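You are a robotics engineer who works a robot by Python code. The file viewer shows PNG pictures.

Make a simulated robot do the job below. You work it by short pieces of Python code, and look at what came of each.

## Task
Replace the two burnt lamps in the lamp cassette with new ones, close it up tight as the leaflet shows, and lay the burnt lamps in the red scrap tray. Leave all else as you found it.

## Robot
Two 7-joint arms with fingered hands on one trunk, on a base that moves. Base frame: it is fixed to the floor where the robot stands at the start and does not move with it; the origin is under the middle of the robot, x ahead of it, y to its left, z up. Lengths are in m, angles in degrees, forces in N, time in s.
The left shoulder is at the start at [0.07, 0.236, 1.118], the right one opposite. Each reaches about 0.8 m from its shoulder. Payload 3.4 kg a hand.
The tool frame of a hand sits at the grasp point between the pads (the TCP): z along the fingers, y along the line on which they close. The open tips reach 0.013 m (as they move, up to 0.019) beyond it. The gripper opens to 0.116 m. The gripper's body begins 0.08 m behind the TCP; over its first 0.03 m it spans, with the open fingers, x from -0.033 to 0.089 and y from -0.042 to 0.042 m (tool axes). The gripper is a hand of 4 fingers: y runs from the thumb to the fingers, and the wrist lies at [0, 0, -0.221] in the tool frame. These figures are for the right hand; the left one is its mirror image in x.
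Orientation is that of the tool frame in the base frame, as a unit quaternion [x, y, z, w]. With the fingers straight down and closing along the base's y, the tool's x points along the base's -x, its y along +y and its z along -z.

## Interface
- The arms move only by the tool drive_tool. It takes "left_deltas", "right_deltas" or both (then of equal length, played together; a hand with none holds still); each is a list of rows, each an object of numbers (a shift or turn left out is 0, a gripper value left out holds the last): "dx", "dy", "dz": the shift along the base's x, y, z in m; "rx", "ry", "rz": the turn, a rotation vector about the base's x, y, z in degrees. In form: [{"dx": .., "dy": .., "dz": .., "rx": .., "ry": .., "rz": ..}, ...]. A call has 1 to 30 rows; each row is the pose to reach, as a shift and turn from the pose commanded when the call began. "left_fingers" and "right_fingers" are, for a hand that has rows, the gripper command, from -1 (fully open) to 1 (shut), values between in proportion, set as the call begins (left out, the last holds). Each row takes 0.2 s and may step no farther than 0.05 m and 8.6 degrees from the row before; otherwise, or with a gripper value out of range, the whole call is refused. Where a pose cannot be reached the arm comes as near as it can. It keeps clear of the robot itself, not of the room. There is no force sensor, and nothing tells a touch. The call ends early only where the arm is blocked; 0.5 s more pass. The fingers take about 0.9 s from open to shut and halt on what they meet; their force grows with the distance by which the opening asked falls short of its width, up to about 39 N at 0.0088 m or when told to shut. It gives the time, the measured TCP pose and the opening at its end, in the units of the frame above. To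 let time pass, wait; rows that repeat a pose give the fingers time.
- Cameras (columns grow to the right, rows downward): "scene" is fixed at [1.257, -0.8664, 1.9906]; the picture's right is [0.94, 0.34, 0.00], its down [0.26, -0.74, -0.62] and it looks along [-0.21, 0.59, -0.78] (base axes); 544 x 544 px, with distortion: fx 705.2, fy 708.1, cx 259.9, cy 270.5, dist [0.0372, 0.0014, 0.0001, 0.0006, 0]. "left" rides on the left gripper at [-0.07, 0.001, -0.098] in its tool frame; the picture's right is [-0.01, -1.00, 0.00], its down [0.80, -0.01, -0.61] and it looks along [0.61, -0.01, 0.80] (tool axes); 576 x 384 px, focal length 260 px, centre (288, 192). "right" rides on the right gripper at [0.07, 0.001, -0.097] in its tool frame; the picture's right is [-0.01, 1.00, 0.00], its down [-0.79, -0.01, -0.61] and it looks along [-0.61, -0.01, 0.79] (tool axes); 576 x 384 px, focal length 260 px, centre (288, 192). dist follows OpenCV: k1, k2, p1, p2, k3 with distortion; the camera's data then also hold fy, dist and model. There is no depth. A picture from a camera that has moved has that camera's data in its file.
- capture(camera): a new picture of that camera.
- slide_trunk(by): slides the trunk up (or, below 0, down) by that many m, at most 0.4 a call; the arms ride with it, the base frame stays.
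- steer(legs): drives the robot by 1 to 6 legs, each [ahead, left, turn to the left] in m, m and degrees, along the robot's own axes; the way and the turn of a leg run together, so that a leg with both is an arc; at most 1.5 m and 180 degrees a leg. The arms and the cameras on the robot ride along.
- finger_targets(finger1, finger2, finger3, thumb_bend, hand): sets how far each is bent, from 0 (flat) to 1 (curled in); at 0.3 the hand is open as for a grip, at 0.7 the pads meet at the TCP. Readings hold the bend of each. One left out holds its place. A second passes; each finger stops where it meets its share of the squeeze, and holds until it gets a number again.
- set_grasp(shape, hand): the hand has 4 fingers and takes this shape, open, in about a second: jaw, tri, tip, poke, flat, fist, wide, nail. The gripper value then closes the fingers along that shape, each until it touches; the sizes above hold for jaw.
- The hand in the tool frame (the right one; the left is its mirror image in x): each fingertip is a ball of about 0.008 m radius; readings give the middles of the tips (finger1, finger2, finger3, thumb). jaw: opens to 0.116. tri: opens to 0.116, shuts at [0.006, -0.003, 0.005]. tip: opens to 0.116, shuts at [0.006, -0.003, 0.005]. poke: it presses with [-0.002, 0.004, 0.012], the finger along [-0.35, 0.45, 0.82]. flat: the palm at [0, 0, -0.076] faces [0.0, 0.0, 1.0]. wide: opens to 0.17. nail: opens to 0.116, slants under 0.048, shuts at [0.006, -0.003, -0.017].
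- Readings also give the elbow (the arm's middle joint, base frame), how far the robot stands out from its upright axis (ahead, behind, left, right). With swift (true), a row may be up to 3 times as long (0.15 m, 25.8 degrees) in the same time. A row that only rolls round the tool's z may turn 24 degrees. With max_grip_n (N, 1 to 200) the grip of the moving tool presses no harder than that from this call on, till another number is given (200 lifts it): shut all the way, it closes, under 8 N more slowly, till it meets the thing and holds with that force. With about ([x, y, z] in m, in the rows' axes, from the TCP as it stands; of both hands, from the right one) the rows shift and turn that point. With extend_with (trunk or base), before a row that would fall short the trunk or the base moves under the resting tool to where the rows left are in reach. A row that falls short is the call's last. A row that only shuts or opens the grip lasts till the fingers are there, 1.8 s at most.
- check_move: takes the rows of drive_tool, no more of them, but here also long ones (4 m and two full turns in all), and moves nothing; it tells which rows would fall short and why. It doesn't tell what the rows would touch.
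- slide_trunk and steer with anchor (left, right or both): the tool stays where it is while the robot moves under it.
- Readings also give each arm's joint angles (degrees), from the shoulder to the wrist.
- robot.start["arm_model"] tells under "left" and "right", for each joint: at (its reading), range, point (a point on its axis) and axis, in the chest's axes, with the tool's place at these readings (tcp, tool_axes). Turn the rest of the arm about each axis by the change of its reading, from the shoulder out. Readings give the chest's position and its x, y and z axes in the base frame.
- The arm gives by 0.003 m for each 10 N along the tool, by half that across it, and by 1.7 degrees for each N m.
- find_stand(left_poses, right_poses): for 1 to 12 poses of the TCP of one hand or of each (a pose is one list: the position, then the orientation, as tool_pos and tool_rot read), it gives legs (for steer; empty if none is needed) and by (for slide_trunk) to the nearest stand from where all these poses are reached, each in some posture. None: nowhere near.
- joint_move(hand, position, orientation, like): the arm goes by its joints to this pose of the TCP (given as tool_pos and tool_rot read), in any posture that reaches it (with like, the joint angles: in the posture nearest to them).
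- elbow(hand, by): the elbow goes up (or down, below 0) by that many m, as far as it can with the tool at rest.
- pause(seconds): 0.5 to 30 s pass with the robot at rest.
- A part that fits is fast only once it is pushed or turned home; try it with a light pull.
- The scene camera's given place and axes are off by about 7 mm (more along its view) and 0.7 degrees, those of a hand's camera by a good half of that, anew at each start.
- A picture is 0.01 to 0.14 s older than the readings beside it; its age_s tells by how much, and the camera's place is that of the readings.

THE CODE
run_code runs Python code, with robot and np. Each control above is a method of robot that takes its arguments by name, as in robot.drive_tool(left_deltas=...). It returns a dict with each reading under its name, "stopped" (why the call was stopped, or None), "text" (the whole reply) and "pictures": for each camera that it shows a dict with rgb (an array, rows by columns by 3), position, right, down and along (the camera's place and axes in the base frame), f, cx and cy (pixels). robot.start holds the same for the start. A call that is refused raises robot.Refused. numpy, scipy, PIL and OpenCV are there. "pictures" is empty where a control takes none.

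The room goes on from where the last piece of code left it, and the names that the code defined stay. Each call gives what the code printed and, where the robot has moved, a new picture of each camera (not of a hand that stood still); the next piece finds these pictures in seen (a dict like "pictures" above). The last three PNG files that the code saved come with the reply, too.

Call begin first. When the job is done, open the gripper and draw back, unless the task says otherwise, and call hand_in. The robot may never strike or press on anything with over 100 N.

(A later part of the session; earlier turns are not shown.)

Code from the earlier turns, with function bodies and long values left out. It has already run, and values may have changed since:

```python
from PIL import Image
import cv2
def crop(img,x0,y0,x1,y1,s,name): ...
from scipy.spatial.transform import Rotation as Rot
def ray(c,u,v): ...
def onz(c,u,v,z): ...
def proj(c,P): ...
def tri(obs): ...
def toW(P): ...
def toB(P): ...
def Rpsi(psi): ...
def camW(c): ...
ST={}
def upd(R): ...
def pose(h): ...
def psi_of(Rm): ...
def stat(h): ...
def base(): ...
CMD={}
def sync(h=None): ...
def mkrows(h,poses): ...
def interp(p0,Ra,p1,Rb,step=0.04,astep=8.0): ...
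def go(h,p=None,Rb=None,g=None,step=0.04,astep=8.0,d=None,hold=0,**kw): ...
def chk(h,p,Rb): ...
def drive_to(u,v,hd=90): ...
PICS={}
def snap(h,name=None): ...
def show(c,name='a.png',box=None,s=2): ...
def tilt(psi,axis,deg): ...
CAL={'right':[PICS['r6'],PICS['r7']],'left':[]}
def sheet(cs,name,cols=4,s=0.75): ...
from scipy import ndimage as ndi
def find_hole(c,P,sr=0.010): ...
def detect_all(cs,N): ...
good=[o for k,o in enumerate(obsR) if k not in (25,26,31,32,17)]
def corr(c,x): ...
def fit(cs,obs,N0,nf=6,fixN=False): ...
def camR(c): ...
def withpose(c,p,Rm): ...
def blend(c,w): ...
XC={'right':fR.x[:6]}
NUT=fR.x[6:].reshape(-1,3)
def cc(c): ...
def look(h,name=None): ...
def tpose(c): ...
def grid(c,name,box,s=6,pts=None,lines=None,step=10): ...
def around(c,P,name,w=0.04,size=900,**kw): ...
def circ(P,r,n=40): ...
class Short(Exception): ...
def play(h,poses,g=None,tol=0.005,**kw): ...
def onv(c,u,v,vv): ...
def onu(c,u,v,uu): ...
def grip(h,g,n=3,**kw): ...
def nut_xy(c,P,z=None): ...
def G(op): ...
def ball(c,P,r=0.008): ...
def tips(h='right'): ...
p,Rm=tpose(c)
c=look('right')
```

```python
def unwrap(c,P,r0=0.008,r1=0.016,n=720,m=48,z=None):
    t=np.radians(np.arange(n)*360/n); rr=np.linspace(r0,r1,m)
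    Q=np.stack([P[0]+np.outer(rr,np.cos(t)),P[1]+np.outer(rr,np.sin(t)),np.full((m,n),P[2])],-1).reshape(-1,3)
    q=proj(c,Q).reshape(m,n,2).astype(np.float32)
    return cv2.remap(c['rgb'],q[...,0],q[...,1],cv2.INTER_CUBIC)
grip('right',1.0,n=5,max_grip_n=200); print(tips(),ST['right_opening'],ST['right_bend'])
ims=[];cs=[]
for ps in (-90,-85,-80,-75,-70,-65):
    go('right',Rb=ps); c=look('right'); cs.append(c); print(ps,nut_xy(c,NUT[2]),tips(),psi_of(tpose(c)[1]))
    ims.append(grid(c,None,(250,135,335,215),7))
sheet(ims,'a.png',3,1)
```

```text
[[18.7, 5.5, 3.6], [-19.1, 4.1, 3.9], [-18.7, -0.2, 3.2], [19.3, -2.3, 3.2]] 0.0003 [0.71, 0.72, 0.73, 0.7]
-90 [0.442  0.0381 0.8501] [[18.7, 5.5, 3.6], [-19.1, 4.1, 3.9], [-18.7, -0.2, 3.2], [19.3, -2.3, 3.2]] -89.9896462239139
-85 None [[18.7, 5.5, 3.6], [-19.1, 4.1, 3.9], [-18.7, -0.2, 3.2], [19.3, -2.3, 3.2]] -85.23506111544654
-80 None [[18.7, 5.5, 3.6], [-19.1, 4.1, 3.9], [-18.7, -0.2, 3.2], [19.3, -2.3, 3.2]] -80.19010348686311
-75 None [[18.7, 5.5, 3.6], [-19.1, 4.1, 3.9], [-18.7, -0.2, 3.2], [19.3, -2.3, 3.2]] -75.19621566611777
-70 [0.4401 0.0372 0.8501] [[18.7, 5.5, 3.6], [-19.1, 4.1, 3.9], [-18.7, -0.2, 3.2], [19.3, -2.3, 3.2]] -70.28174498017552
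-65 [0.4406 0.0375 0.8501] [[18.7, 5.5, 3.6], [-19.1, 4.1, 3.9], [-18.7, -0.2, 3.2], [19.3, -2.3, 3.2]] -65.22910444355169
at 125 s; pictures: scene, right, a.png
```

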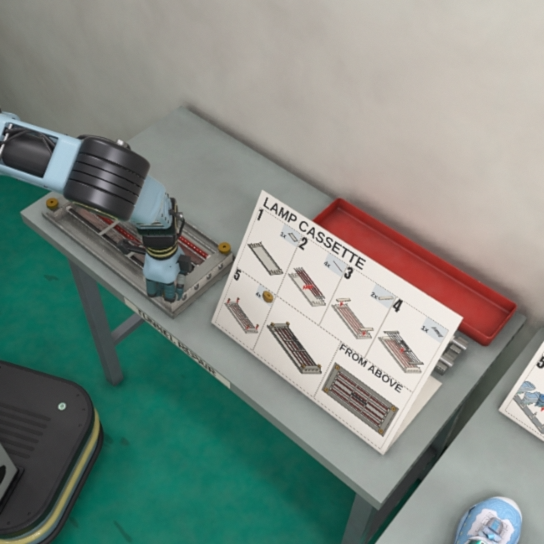

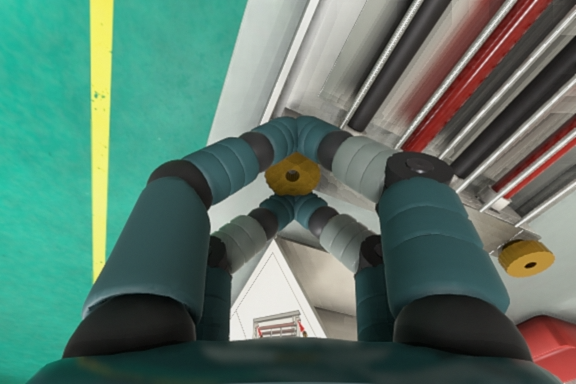

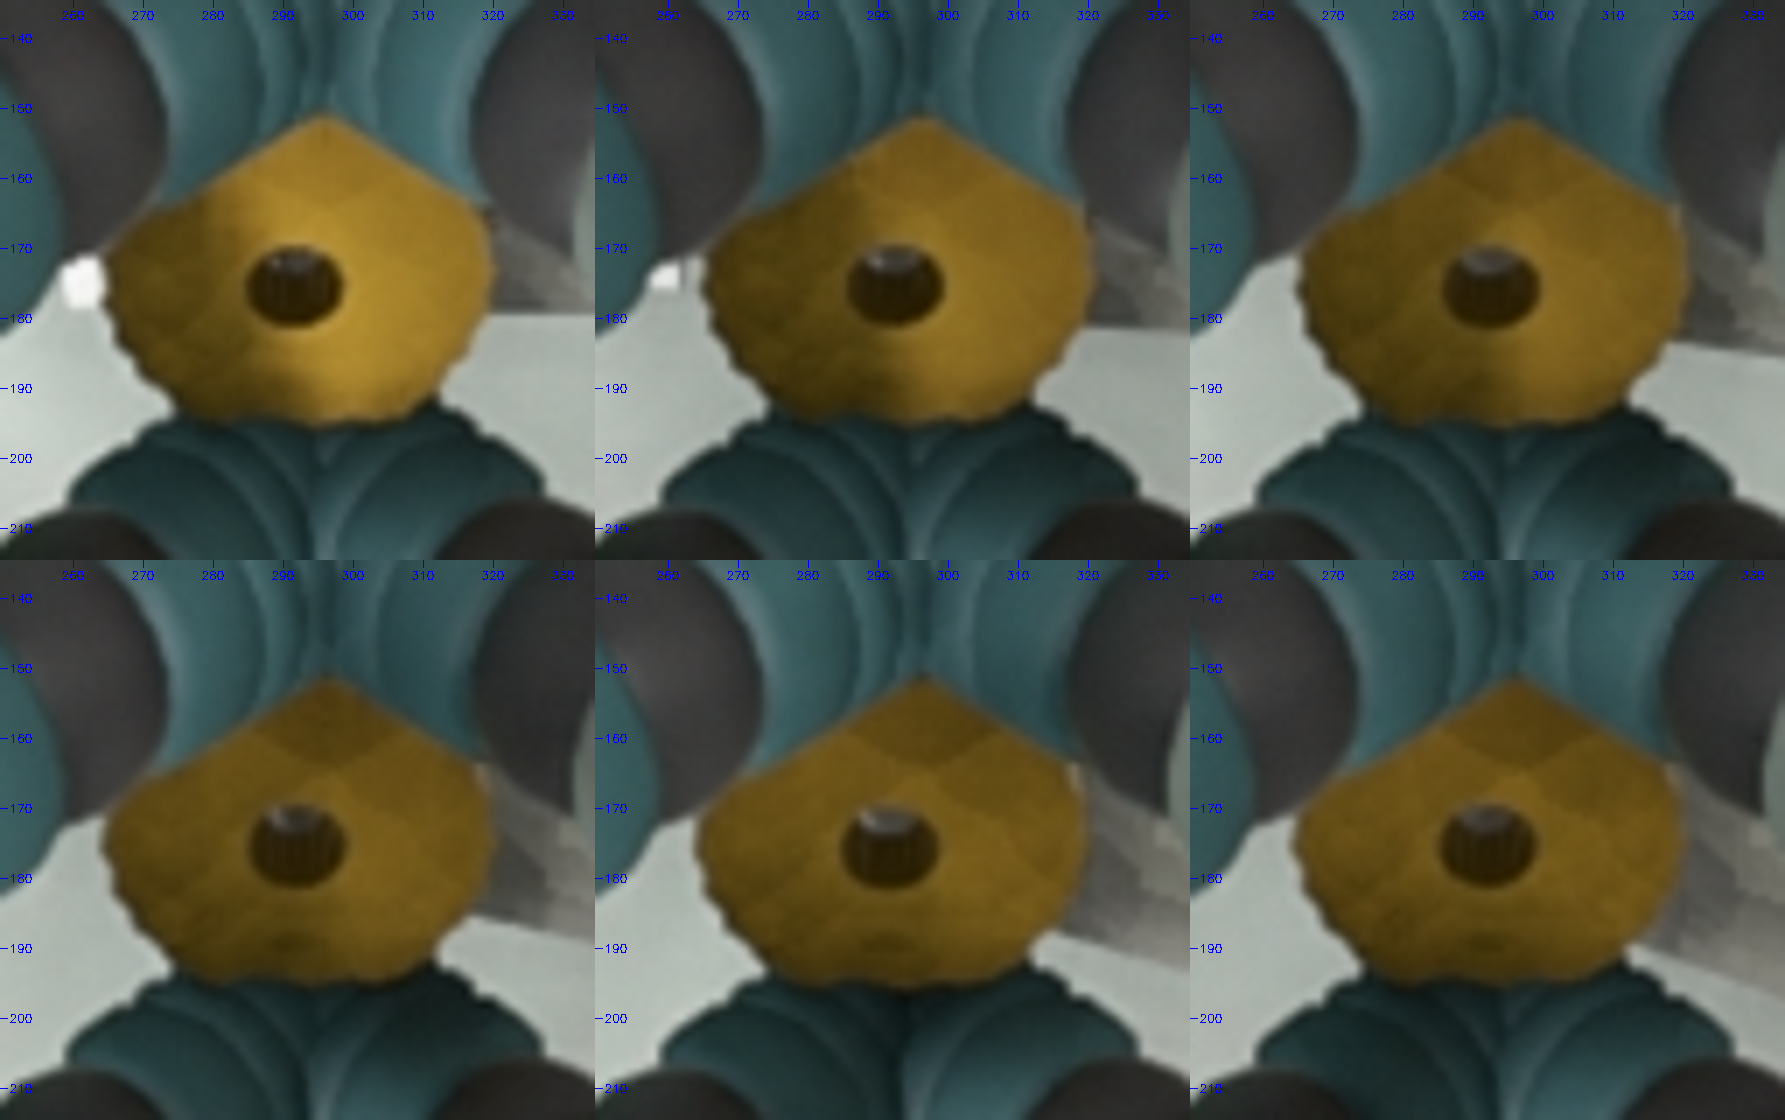

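```python
import matplotlib; matplotlib.use('Agg'); import matplotlib.pyplot as plt
def hole_px(c,uv0,w=12):
    x0,y0=int(uv0[0])-w,int(uv0[1])-w; S=4
    im=np.array(Image.fromarray(c['rgb']).crop((x0,y0,x0+2*w,y0+2*w)).resize((2*w*S,2*w*S),Image.BICUBIC)).astype(float)
    y=ndi.gaussian_filter(im[...,0]-im[...,2],1.5); bg=ndi.grey_closing(y,size=(17*S,17*S),mode='nearest')
    m=ndi.binary_fill_holes(y<0.68*bg); lab,n=ndi.label(m)
    best=None
    for i in range(1,n+1):
        ys,xs=np.nonzero(lab==i)
        if len(xs)<100: continue
        q=np.array([x0+(xs.mean()+0.5)/S-0.5,y0+(ys.mean()+0.5)/S-0.5]); d=np.linalg.norm(q-uv0)
        if best is None or d<best[0]: best=(d,q)
    return None if best is None else best[1]
def outline(c,P):
    u=unwrap(c,P,0.010,0.015,m=50).astype(float); y=u[...,2]   # blue channel: nut dark
    lo=y[5:12].mean(0); hi=y[-8:].mean(0)
    w=np.clip((y-lo)/(hi-lo+1e-6),0,1); return 15-w[10:].sum(0)*0.1
fig,ax=plt.subplots(figsize=(12,6))
for k,c in enumerate(cs):
    q=hole_px(c,np.array([292,175.5])); P=onz(c,*q,0.8502); ps=psi_of(tpose(c)[1]); rr=outline(c,P)
    ang=np.arange(720)/2-(ps+90); m=(ang>260)&(ang<325); ax.plot(ang[m],rr[m]+0.3*k); print(q,P)
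plt.savefig('a.png'); plt.close()
```

```text
Traceback (most recent call last):
  File "code21", line 2, in <module>
    import matplotlib; matplotlib.use('Agg'); import matplotlib.pyplot as plt
    ^^^^^^^^^^^^^^^^^
ModuleNotFoundError: No module named 'matplotlib'
at 125 s; pictures: none, as the robot has not moved
```

```python
def hole_px(c,uv0,w=14):
    x0,y0=int(uv0[0])-w,int(uv0[1])-w; S=4
    im=np.array(Image.fromarray(c['rgb']).crop((x0,y0,x0+2*w,y0+2*w)).resize((2*w*S,2*w*S),Image.BICUBIC)).astype(float)
    y=ndi.gaussian_filter(im[...,0]-im[...,2],1.5); bg=ndi.grey_closing(y,size=(17*S,17*S),mode='nearest')
    m=ndi.binary_fill_holes(y<0.68*bg); lab,n=ndi.label(m)
    best=None
    for i in range(1,n+1):
        ys,xs=np.nonzero(lab==i)
        if len(xs)<100: continue
        q=np.array([x0+(xs.mean()+0.5)/S-0.5,y0+(ys.mean()+0.5)/S-0.5]); d=np.linalg.norm(q-uv0)
        if best is None or d<best[0]: best=(d,q)
    return None if best is None else best[1]
def outline(c,P):
    u=unwrap(c,P,0.010,0.015,m=50).astype(float); y=u[...,2]
    lo=y[5:12].mean(0); hi=y[-8:].mean(0)
    w=np.clip((y-lo)/(hi-lo+1e-6),0,1); return 15-w[10:].sum(0)*0.1
im=np.full((700,1200,3),255,np.uint8)
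for k,c in enumerate(cs):
    q=hole_px(c,np.array([292,175.5])); P=onz(c,*q,0.8502); ps=psi_of(tpose(c)[1]); rr=outline(c,P)
    ang=np.arange(720)/2-(ps+90); m=(ang>265)&(ang<320); print(q,P)
    cv2.polylines(im,[np.stack([(ang[m]-265)*20,650-100*k-(rr[m]-12.7)*150],1).astype(np.int32)],False,(0,0,0),2)
for a_ in range(265,320,5): cv2.line(im,((a_-265)*20,0),((a_-265)*20,700),(200,200,200),1)
Image.fromarray(im).save('a.png')
```

```text
[291.8525 175.4271] [0.442  0.0376 0.8502]
[292.5516 175.0246] [0.4411 0.0377 0.8502]
[292.5745 175.276 ] [0.4412 0.0373 0.8502]
[291.7524 175.025 ] [0.4415 0.038  0.8502]
[291.4188 175.3355] [0.4406 0.037  0.8502]
[291.8974 174.9863] [0.4413 0.0375 0.8502]
at 125 s; pictures: a.png
```

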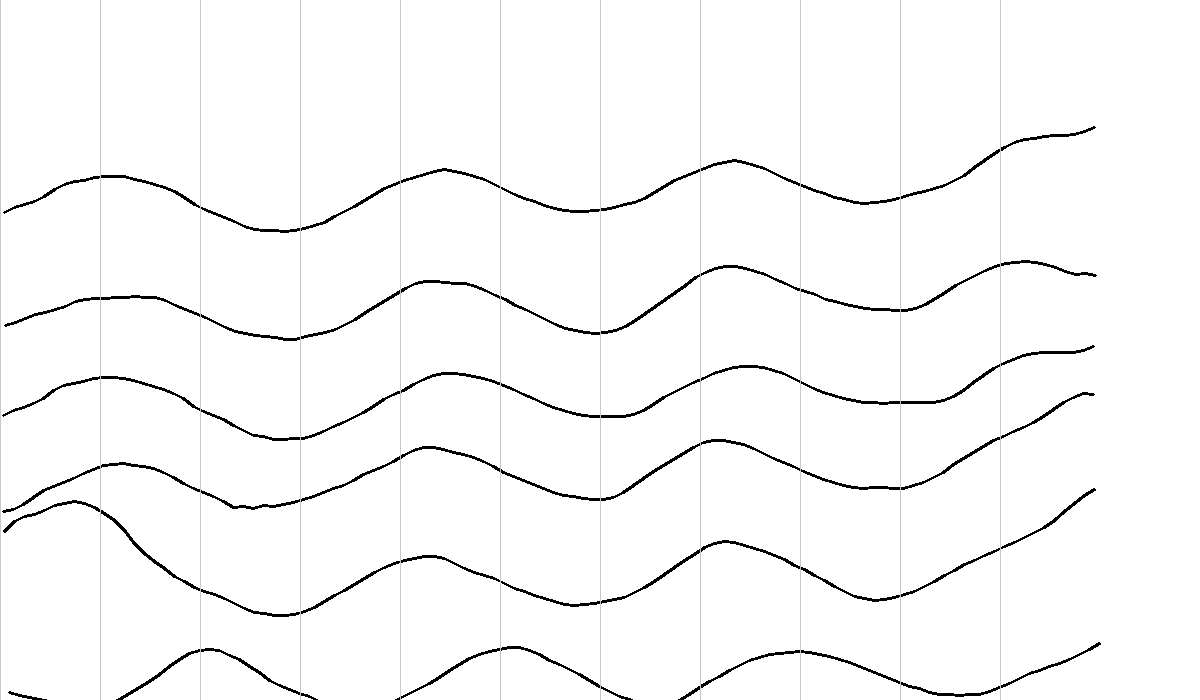

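```python
def roll(h,deg,dz=0.0,per=20,g=None,**kw):
    p0,Ra=CMD[h]; n=int(np.ceil(abs(deg)/per))
    return play(h,[(p0+np.array([0,0,dz*i/n]),Rot.from_euler('z',deg*i/n,degrees=True)*Ra) for i in range(1,n+1)],g,**kw)
def J7(h='right'): return ST[h+'_joint angles'][6]
roll('right',175,per=12); stat('right')
c=look('right'); q=hole_px(c,np.array([292,175.5])); print(q,onz(c,*q,0.8502),tpose(c)[0],tips()); i1=grid(c,None,(250,135,335,215),7)
grip('right',G(0.03)); c=look('right'); q=hole_px(c,np.array([292,175.5])); i2=grid(c,None,(250,135,335,215),7)
oo=[(c,*q)]
for k in range(3):
    roll('right',-90); c=look('right'); q=hole_px(c,np.array([292,175.5])); oo.append((c,*q)); print(q,tpose(c)[0])
print(tri(oo)); stat('right')
sheet([i1,i2,grid(c,None,(250,135,335,215),7)],'a.png',3,1)
```

```text
right p [0.4421 0.0365 0.8512] psi 109.9 z [ 0.001 -0.008 -1.   ] open 0.0003 J [27.7, 109.8, -89.5, 120.8, 71.0, -30.4, -154.2] elb [ 0.524 -0.081  1.341] stop None
[293.4493 177.1096] [0.4418 0.034  0.8502] [0.4421 0.0364 0.8514] [[18.7, 5.5, 3.6], [-19.1, 4.1, 3.9], [-18.7, -0.2, 3.2], [18.7, 1.7, 0.8]]
[287.2136 175.368 ] [0.4399 0.0345 0.8511]
[289.4914 177.4062] [0.4401 0.0364 0.8509]
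[293.6011 175.9196] [0.4395 0.0364 0.8503]
(array([0.4409, 0.0364, 0.8493]), [0.0005, 0.0012, 0.0009, 0.0008])
right p [0.4393 0.0357 0.8505] psi -160.3 z [ 0.003 -0.003 -1.   ] open 0.0302 J [61.5, 111.7, -116.2, 120.3, 67.5, -40.0, 110.5] elb [ 0.541 -0.123  1.312] stop None
at 135 s; pictures: scene, right, a.png
```

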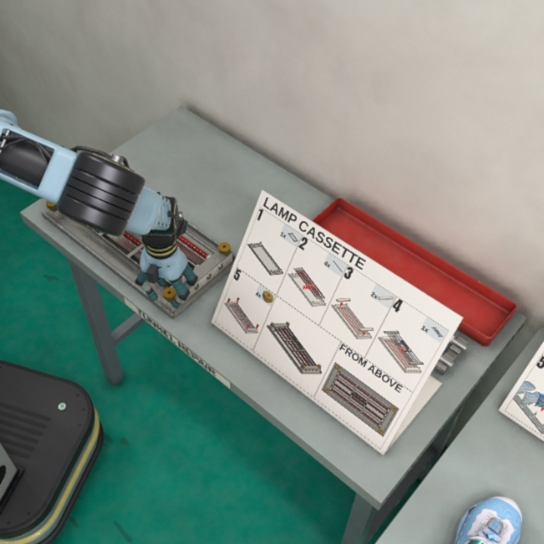

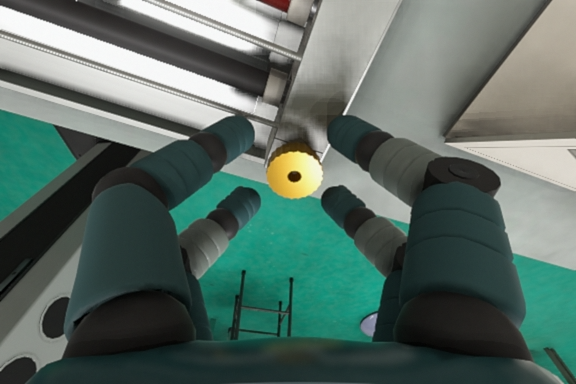

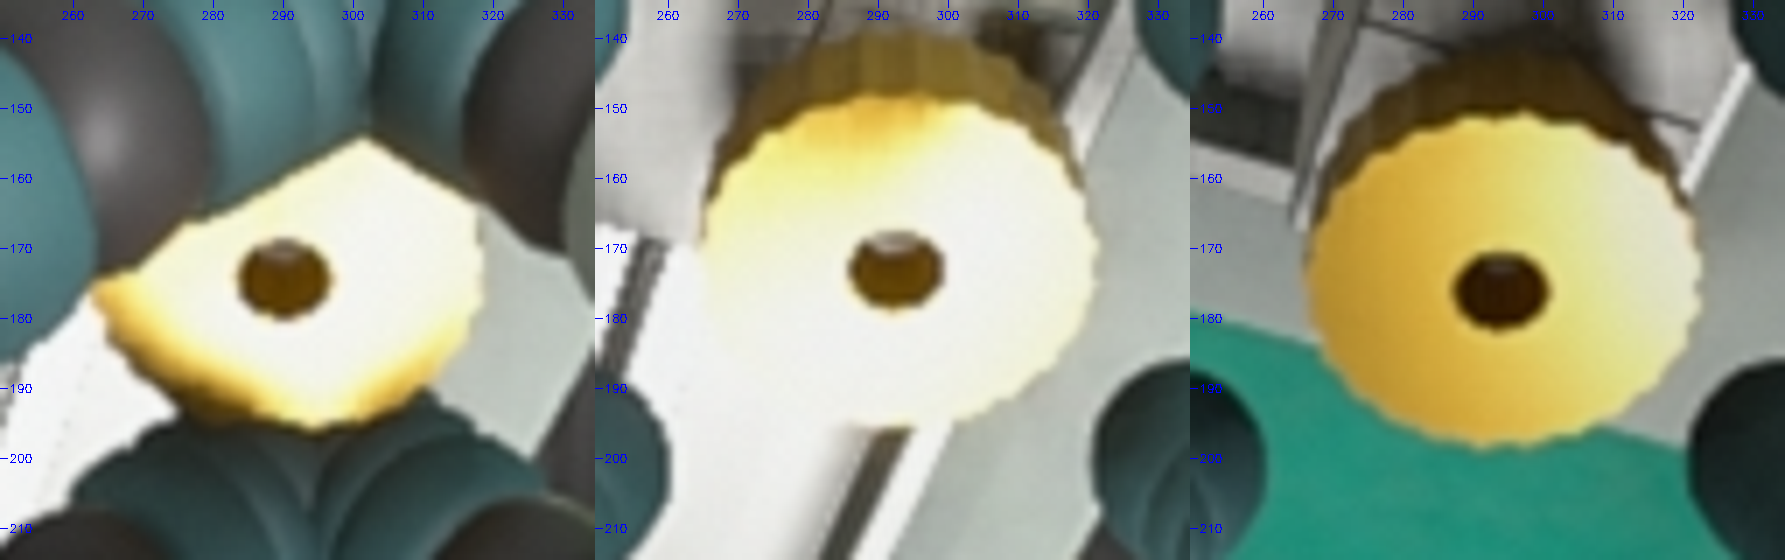

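```python
def hole_px(c,uv0,w=16):
    x0,y0=int(uv0[0])-w,int(uv0[1])-w; S=4
    im=np.array(Image.fromarray(c['rgb']).crop((x0,y0,x0+2*w,y0+2*w)).resize((2*w*S,2*w*S),Image.BICUBIC)).astype(float)
    y=ndi.gaussian_filter(im[...,0],1.5); bg=ndi.grey_closing(y,size=(17*S,17*S),mode='nearest')
    dark=(y<0.72*bg); grey=((im[...,0]-im[...,2])<0.25*im[...,0])&(y<200)
    m=ndi.binary_fill_holes(ndi.binary_closing(dark|grey,iterations=2)); lab,n=ndi.label(m)
    best=None
    for i in range(1,n+1):
        ys,xs=np.nonzero(lab==i)
        if len(xs)<100 or len(xs)>3500: continue
        q=np.array([x0+(xs.mean()+0.5)/S-0.5,y0+(ys.mean()+0.5)/S-0.5]); d=np.linalg.norm(q-uv0)
        if best is None or d<best[0]: best=(d,q)
    return None if best is None else best[1]
def back_measure(P,total,n=4):
    oo=[];ims=[]
    for k in range(n):
        if k: roll('right',total/(n-1))
        c=look('right'); q=hole_px(c,proj(c,P)[0])
        if q is not None: oo.append((c,*q))
        ims.append(grid(c,None,(250,135,335,215),4,pts=[onz(c,*q,P[2])] if q is not None else None))
    Q,e=tri(oo); print('nut',Q,e,'J7',J7()); return Q,ims
roll('right',-50); stat('right')
P=np.array([0.441,0.0368,0.8505]); allims=[]
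for it in range(2):
    grip('right',1.0,n=4,max_grip_n=12); t0=tips()
    roll('right',330,per=15); print(t0,tips()); stat('right')
    grip('right',G(0.03))
    P,ims=back_measure(P,-330); allims+=ims
sheet(allims,'a.png',4,1)
```

```text
right p [0.4398 0.0361 0.8509] psi 149.9 z [-0.002 -0.004 -1.   ] open 0.0302 J [63.4, 113.7, -116.2, 121.5, 68.9, -42.1, 158.4] elb [ 0.539 -0.131  1.308] stop None
[[18.9, 6.7, 4.8], [-17.9, 6.2, 4.0], [-19.8, -6.9, 4.1], [19.3, -4.7, 3.4]] [[18.3, 4.0, 4.6], [-19.3, 2.1, 1.7], [-19.6, -5.0, 4.4], [18.4, -3.1, 2.8]]
right p [0.4416 0.0365 0.8511] psi 120.1 z [-0.001 -0.007 -1.   ] open 0.0 J [23.2, 110.5, -85.8, 121.3, 71.5, -29.0, -163.8] elb [ 0.522 -0.077  1.344] stop None
nut [0.442  0.0366 0.8507] [0.0004, 0.0015, 0.0013, 0.0008] J7 158.7
[[19.4, 6.2, 4.1], [-18.9, 5.9, 4.6], [-18.9, -5.6, 4.4], [18.7, -4.8, 3.7]] [[19.3, 5.5, 4.2], [-18.1, 2.0, 2.9], [-18.9, -5.6, 4.4], [18.9, -1.8, 2.5]]
right p [0.4417 0.0354 0.8515] psi 119.9 z [-0.    -0.009 -1.   ] open 0.0 J [21.0, 110.8, -84.1, 121.4, 72.0, -28.4, -163.6] elb [ 0.52  -0.077  1.349] stop None
nut [0.4417 0.0365 0.8518] [0.001, 0.0017, 0.0014, 0.0006] J7 159.2
at 164 s; pictures: scene, right, a.png
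```

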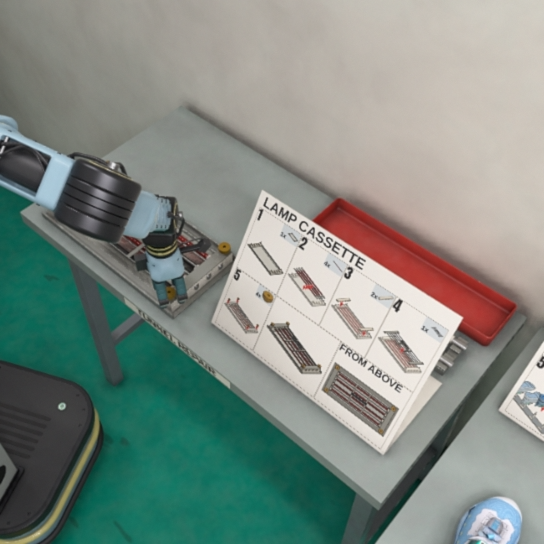

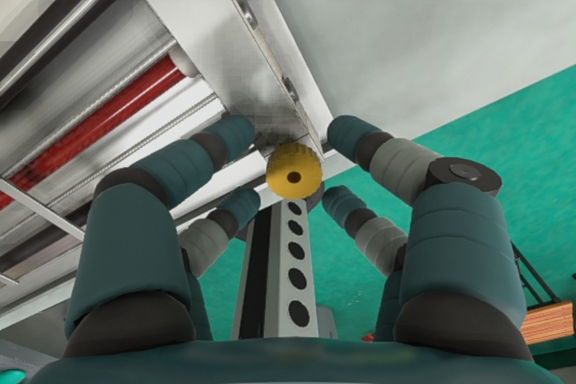

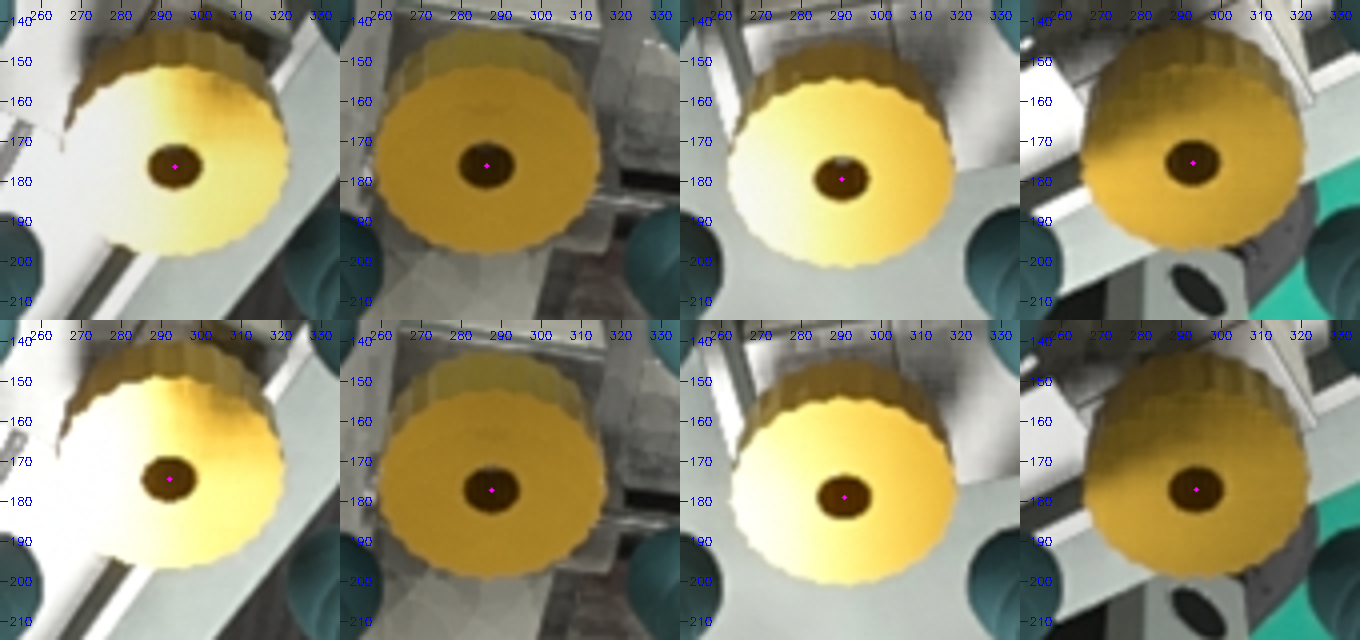

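```python
import time
CLOSE=[]
def on_axis(c,q,xy):
    o,d=ray(c,*q); t=((np.array(xy)-o[:2])@d[:2])/(d[:2]@d[:2]); return o+t*d
def stroke_off(xy,ztop,deg=330,force=10,pull=0.003,keep=None):
    go('right',[xy[0],xy[1],ztop+0.0003],step=0.01)
    grip('right',1.0,n=4,max_grip_n=force)
    roll('right',deg,dz=0.0009*deg/330,per=20)
    P=np.array([xy[0],xy[1],ztop+0.001])
    c1=look('right'); q1=hole_px(c1,proj(c1,P)[0]); t1=tips()
    go('right',d=[0,0,pull],step=0.0015,hold=1)
    c2=look('right'); q2=hole_px(c2,q1)
    print('q',q1,'shift',q2-q1,'ztool',tpose(c1)[0][2].round(4),tpose(c2)[0][2].round(4),'znut',on_axis(c1,q1,xy)[2].round(4),on_axis(c2,q2,xy)[2].round(4),[t[1:] for t in t1])
    return c1,c2,q2-q1
def back(xy,ztop,deg=330,pull=0.003,meas=True):
    go('right',d=[0,0,-pull]); grip('right',G(0.03),n=2)
    P=np.array([xy[0],xy[1],ztop]); oo=[]
    for k in range(4 if meas else 1):
        if k or not meas: roll('right',-deg/(3 if meas else 1),per=23)
        if meas:
            c0=snap('right'); c=cc(c0); q=hole_px(c,proj(c,P)[0])
            if q is not None: oo.append((c,*q)); CLOSE.append((c0,q,len(CLOSE)//4))
    if meas:
        Q,e=tri(oo); print('   nut',Q,e,'J7',J7()); return Q
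t0=time.time()
xy=np.array([0.4412,0.0367]); zt=0.8525; ims=[]
for it in range(3):
    c1,c2,sh=stroke_off(xy,zt); zt+=0.0009
    ims+=[grid(c1,None,(230,115,355,235),3),grid(c2,None,(230,115,355,235),3)]
    if abs(sh[1])<0.8: print('maybe free'); break
    back(xy,zt)
print(time.time()-t0); sheet(ims,'a.png',4,1)
```

```text
q [289.217 173.195] shift [ 0.7541 -1.6894] ztool 0.8538 0.8555 znut 0.8517 0.8511 [[5.8, 4.8], [2.2, 3.4], [-4.2, 4.0], [-1.0, 2.8]]
   nut [0.4418 0.0363 0.8518] [0.0004, 0.0013, 0.0004, 0.0012] J7 158.4
q [291.2816 172.8705] shift [ 0.324  -0.6281] ztool 0.8561 0.8573 znut 0.8527 0.853 [[6.5, 3.9], [2.2, 4.1], [-6.0, 4.1], [-0.3, 3.9]]
maybe free
45.76839542388916
at 185 s; pictures: scene, right, a.png
```

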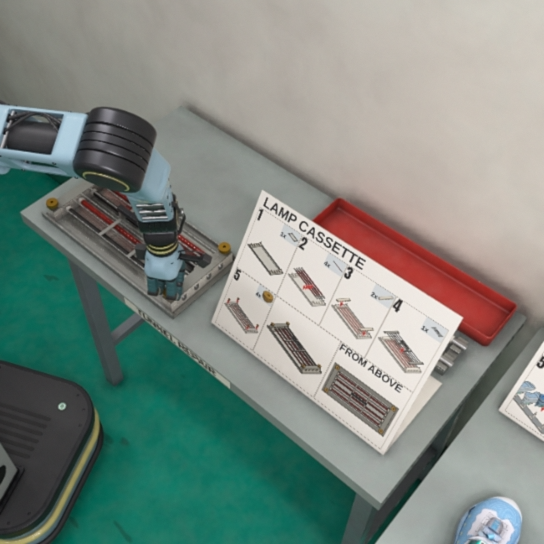

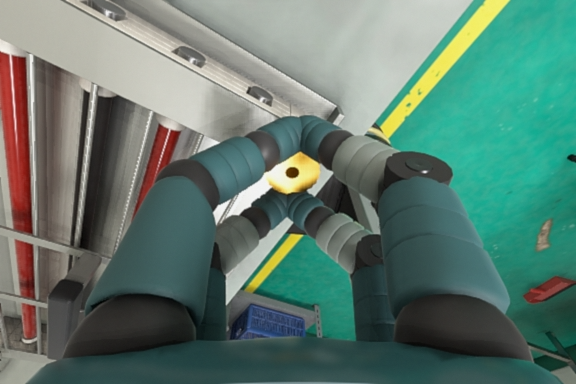

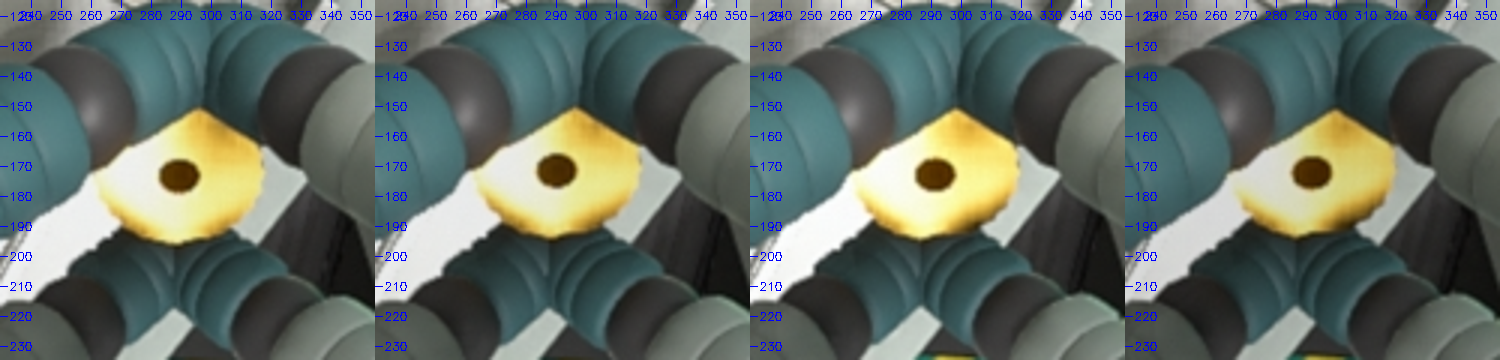

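```python
stat('right')
q2=hole_px(c2,np.array([291.5,172.3]))
go('right',d=[0,0,0.003],step=0.0015,hold=1)
c3=look('right'); q3=hole_px(c3,q2); print(q2,q3,tpose(c3)[0],CMD['right'][0],on_axis(c3,q3,xy),tips())
sheet([c1['rgb'],c2['rgb'],c3['rgb'],cv2.absdiff(c1['rgb'],c3['rgb'])],'a.png',2,1.4)
```

```text
right p [0.4414 0.0372 0.8572] psi 120.3 z [-0.003 -0.008 -1.   ] open 0.0 J [23.3, 111.1, -85.6, 121.8, 72.1, -29.2, -164.4] elb [ 0.522 -0.08   1.349] stop None
[291.6056 172.2424] [290.8653 167.3504] [0.4411 0.0369 0.8603] [0.4412 0.0367 0.8606] [0.4416 0.036  0.8524] [[19.3, 6.5, 3.9], [-19.3, 2.2, 4.1], [-18.8, -6.5, 3.8], [19.2, -1.3, 3.6]]
at 187 s; pictures: scene, right, a.png
```

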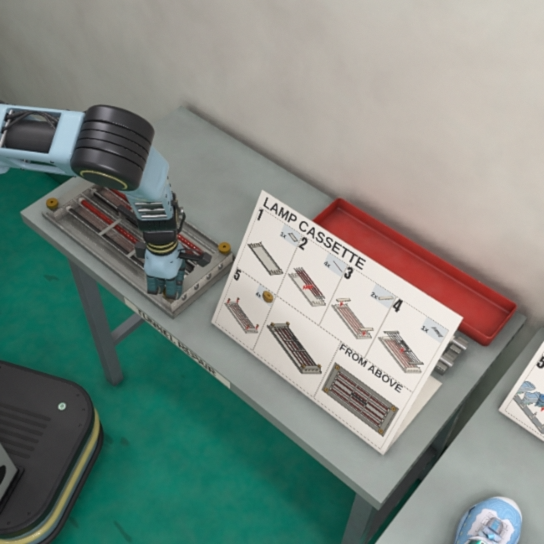

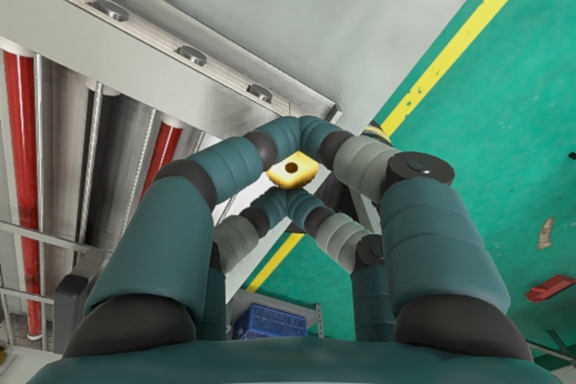

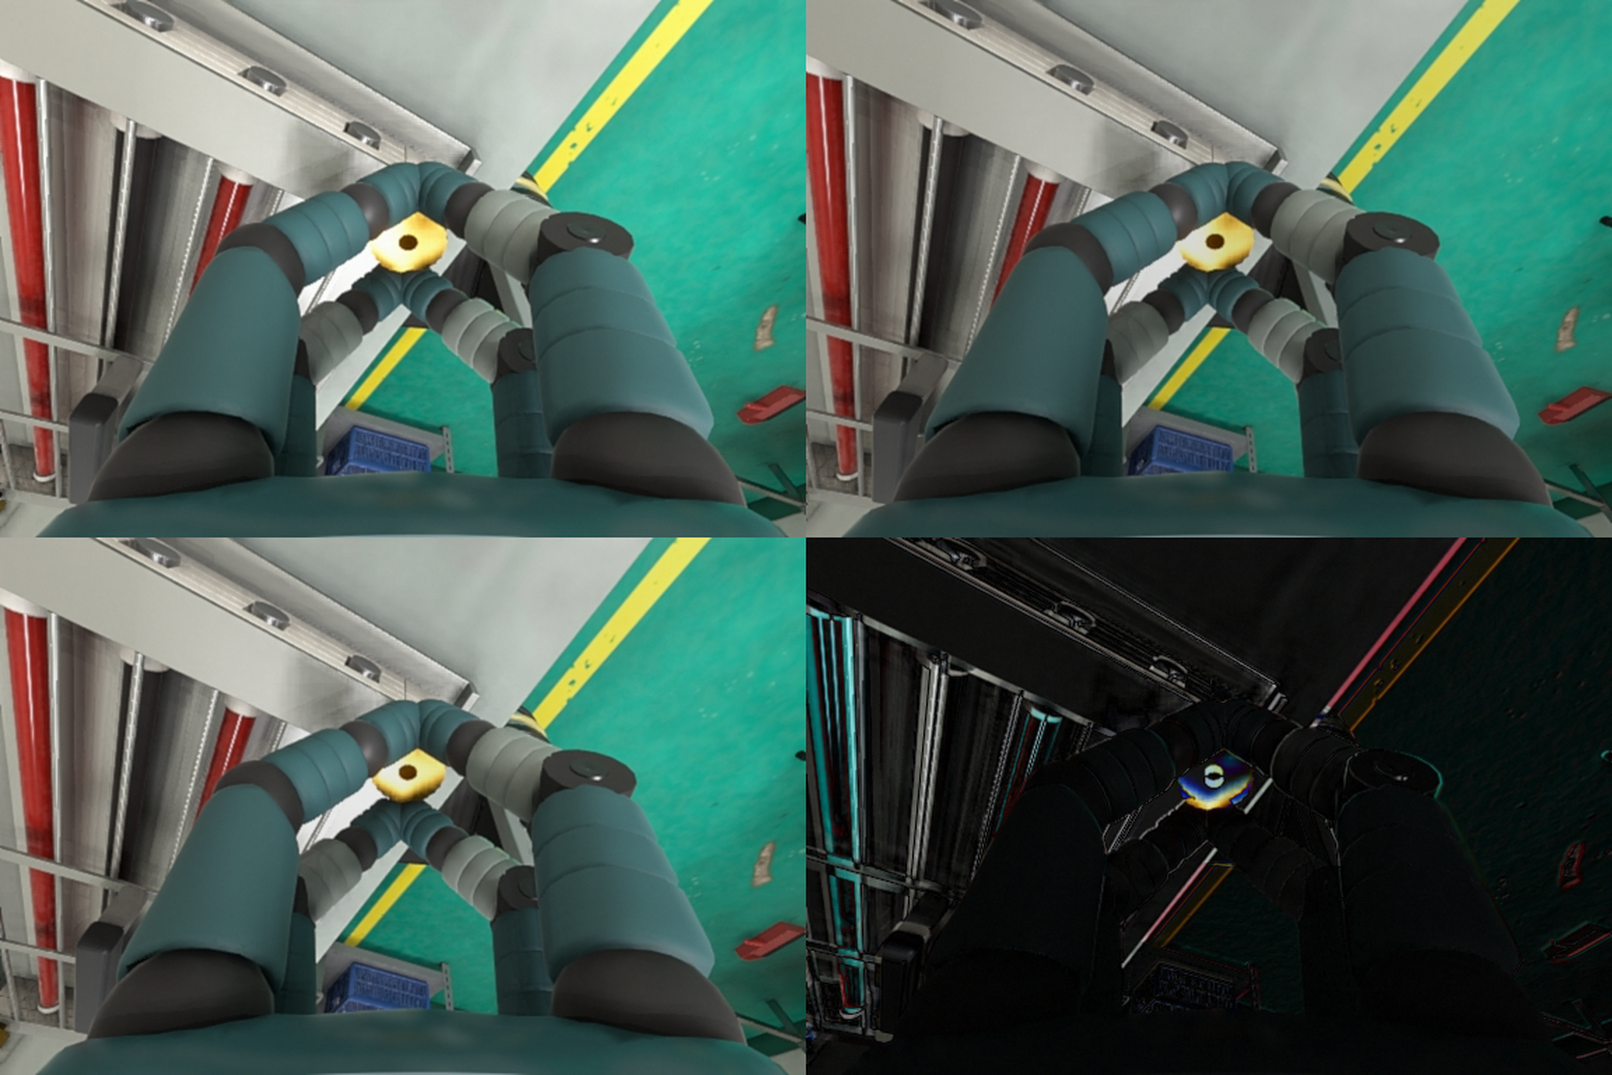

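```python
grip('right',G(0.03),n=2); go('right',[xy[0],xy[1],0.856])
back(xy,0.8525)
oo=[]
for k in range(4):
    if k: roll('right',110,per=23)
    c0=snap('right'); q=hole_px(cc(c0),proj(cc(c0),[*xy,0.8525])[0]); CLOSE.append((c0,q,1))
roll('right',-330,per=23)
csA=[blend(c,0.45) for c in CAL['right']]+[blend(c,0.45) for c,q,k in CLOSE]
obsA=good+[(len(CAL['right'])+i,4+k,q) for i,(c,q,k) in enumerate(CLOSE)]
print([k for c,q,k in CLOSE])
fA=fit(csA,obsA,np.vstack([NUT,[[*xy,0.8518],[*xy,0.8525]]])); print(fA.fun.reshape(-1,2)[-12:].round(2).T)
```

```text
nut [0.4421 0.0366 0.853 ] [0.0007, 0.0011, 0.0013, 0.0008] J7 158.5
[0, 0, 0, 0, 1, 1, 1, 1, 1, 1, 1, 1]
rms 0.5479164315846466 mount [-0.0006  0.0025  0.0018 -0.0061 -0.0015  0.0019] sd [0.0003 0.0013 0.0009 0.0045 0.0019 0.0026]
[[0.0721 0.0378 0.8497]
 [0.0726 0.1974 0.85  ]
 [0.4413 0.0366 0.8495]
 [0.4424 0.1964 0.8494]
 [0.4416 0.0365 0.8518]
 [0.4419 0.0365 0.8531]]
[[ 0.61 -0.41  1.42 -0.78  0.49  0.1  -1.04  0.1   0.09 -0.01 -0.73 -0.98]
 [-0.1  -0.13 -0.2   1.28  0.84  0.24  0.04 -0.1  -0.1  -0.62  0.12 -0.23]]
at 203 s; pictures: scene, right
```

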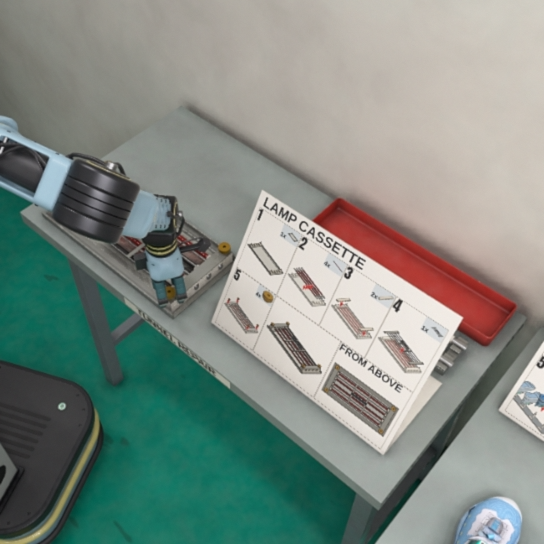

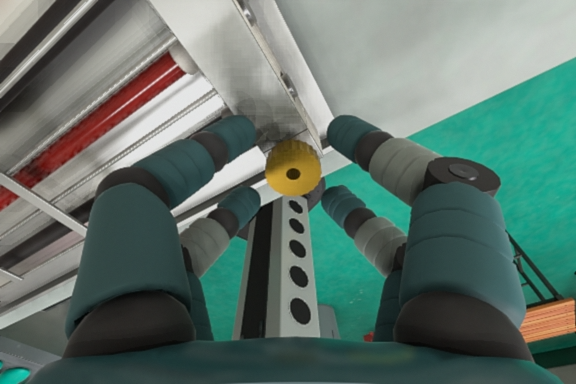

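```python
XC['right']=fA.x[:6]; NUT=fA.x[6:].reshape(-1,3)[:4]
xy=np.array([0.4417,0.0365]); zt=0.8531; ims=[]
def back0(pull,deg=330):
    grip('right',G(0.03),n=2); go('right',d=[0,0,-pull]); roll('right',-deg,per=23)
for it in range(6):
    c1,c2,sh=stroke_off(xy,zt-0.0005,pull=0.005); zt+=0.00073
    ims+=[grid(c1,None,(230,115,355,235),3),grid(c2,None,(230,115,355,235),3)]
    if abs(sh[1])<1.0: print('maybe free'); break
    back0(0.005)
stat('right'); print(zt); sheet(ims,'a.png',4,1)
```

```text
q [292.9489 176.8357] shift [-2.2029 -5.9496] ztool 0.8539 0.8582 znut 0.8536 0.8523 [[4.5, 4.3], [6.6, 3.8], [-4.7, 4.8], [-2.8, 2.9]]
q [290.965  176.2478] shift [1.0195 0.3726] ztool 0.855 0.86 znut 0.8545 0.8613 [[4.4, 4.5], [5.6, 4.5], [-2.9, 5.5], [-3.1, 4.6]]
maybe free
right p [0.4407 0.0354 0.8589] psi 120.0 z [ 0.002 -0.008 -1.   ] open 0.0 J [22.9, 112.0, -85.0, 122.7, 72.5, -29.5, -164.2] elb [ 0.523 -0.082  1.352] stop None
0.85456
at 225 s; pictures: scene, right, a.png
```

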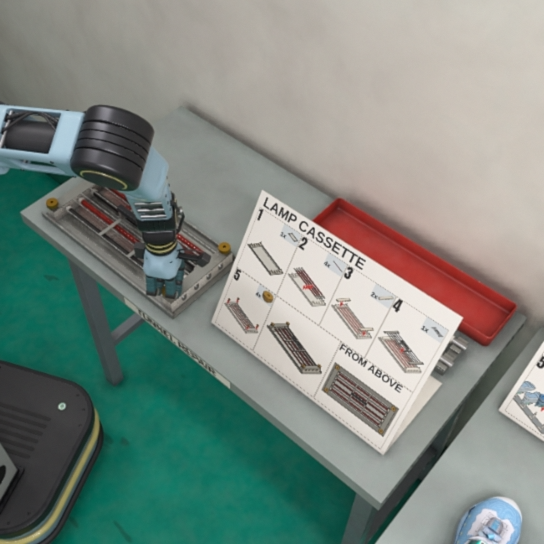

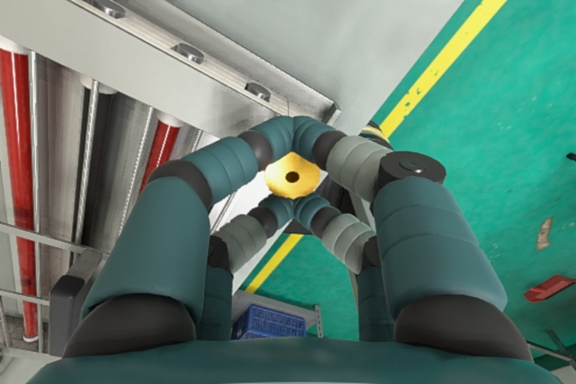

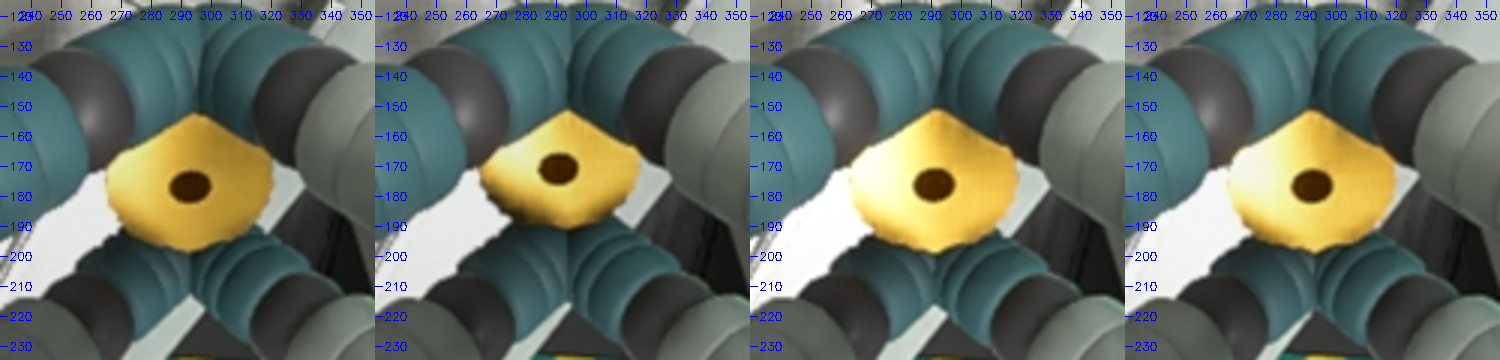

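```python
go('right',d=[0,0,0.012],step=0.003); c=look('right'); print(hole_px(c,np.array([292,176.5])))
go('right',d=[0,0,0.03],step=0.008); c=look('right'); print(hole_px(c,np.array([292,176.5])))
roll('right',-120); c=look('right'); print(hole_px(c,np.array([292,176.5])),tips()); stat('right')
go('right',[0.4417,0.085,0.87],step=0.015); c=look('right','st3a'); around(c,[0.4417,0.0365,0.838],'a.png',w=0.03,lines=[circ([0.4417,0.0365,0.8435],0.0025)])
ca=[cc(c) for c in CAL['right']]
sheet([around(ca[i],[0.0,0.0,0.801],None,w=0.03,size=500,pts=[[0,0,0.801]])[:400,:400] for i in (10,11,14)],'b.png',3,1)
```

```text
[292.0038 176.3629]
[292.7448 175.9025]
[292.3117 175.4758] [[18.2, 2.8, 4.2], [-17.9, 5.6, 4.5], [-18.7, -1.9, 4.0], [18.8, -3.1, 4.6]]
right p [0.4406 0.0352 0.9002] psi -0.1 z [-0.002  0.001 -1.   ] open 0.0 J [33.2, 120.1, -88.9, 128.2, 78.8, -34.7, -51.9] elb [ 0.524 -0.117  1.374] stop None
at 232 s; pictures: scene, right, a.png, b.png
```

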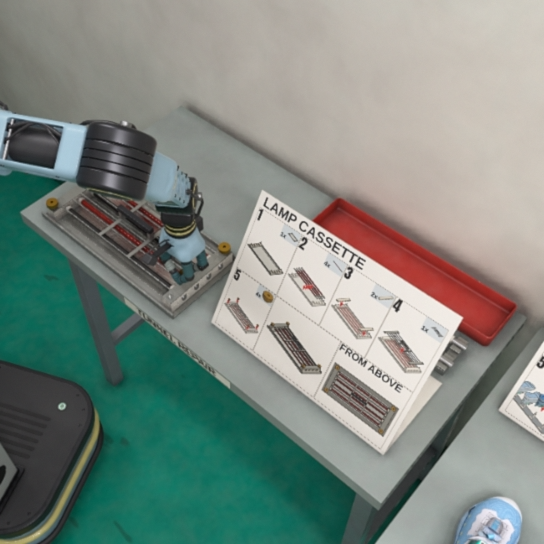

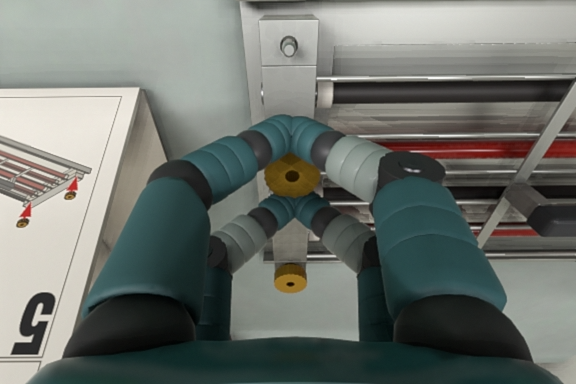

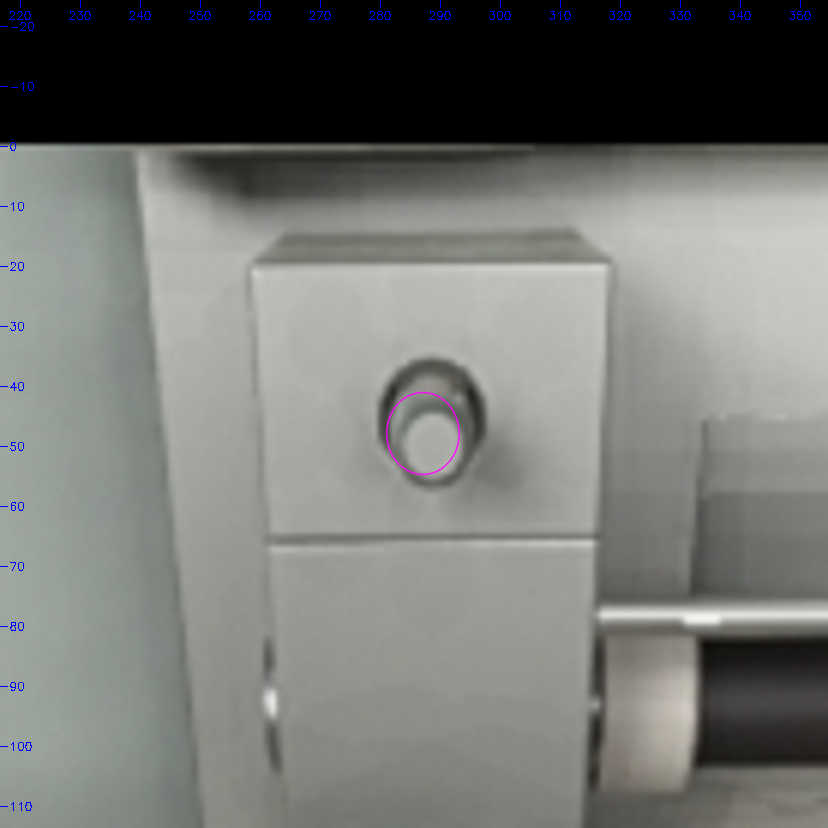

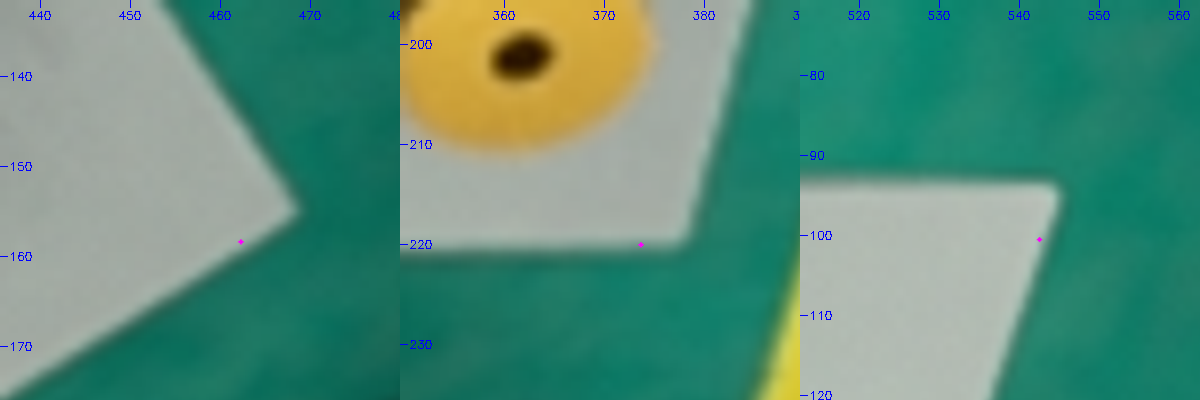

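```python
print(tri([(ca[10],469.2,155),(ca[11],378.5,220.6),(ca[14],546,93.2)]))
cS=cc(dict(PICS['side1'])) if False else PICS['side1']
go('right',d=[0,0,0.04]); go('right',[0.25,0.257,0.91],-90); stat('right')
go('right',[0.25,0.257,0.83],step=0.02); stat('right')
c=look('right'); print(hole_px(c,np.array([292,176.5])),tips(),tpose(c)[0]); show(c)
```

```text
(array([-0.0018, -0.0071,  0.8003]), [0.0004, 0.0002, 0.0002])
right p [0.2497 0.2589 0.9085] psi -90.1 z [ 0.003  0.007 -1.   ] open 0.0 J [48.0, 66.5, -63.2, 91.7, 73.5, -78.0, 46.8] elb [0.448 0.031 1.201] stop None
right p [0.2487 0.2574 0.8288] psi -90.1 z [ 0.003  0.005 -1.   ] open 0.0 J [44.4, 60.2, -68.6, 81.8, 70.5, -68.2, 44.8] elb [0.426 0.039 1.172] stop None
[291.6574 174.3124] [[18.7, 4.4, 5.4], [-19.1, 4.3, 4.1], [-19.2, -1.8, 4.1], [18.8, -3.1, 4.6]] [0.2488 0.2576 0.8289]
at 238 s; pictures: scene, right, a.png
```

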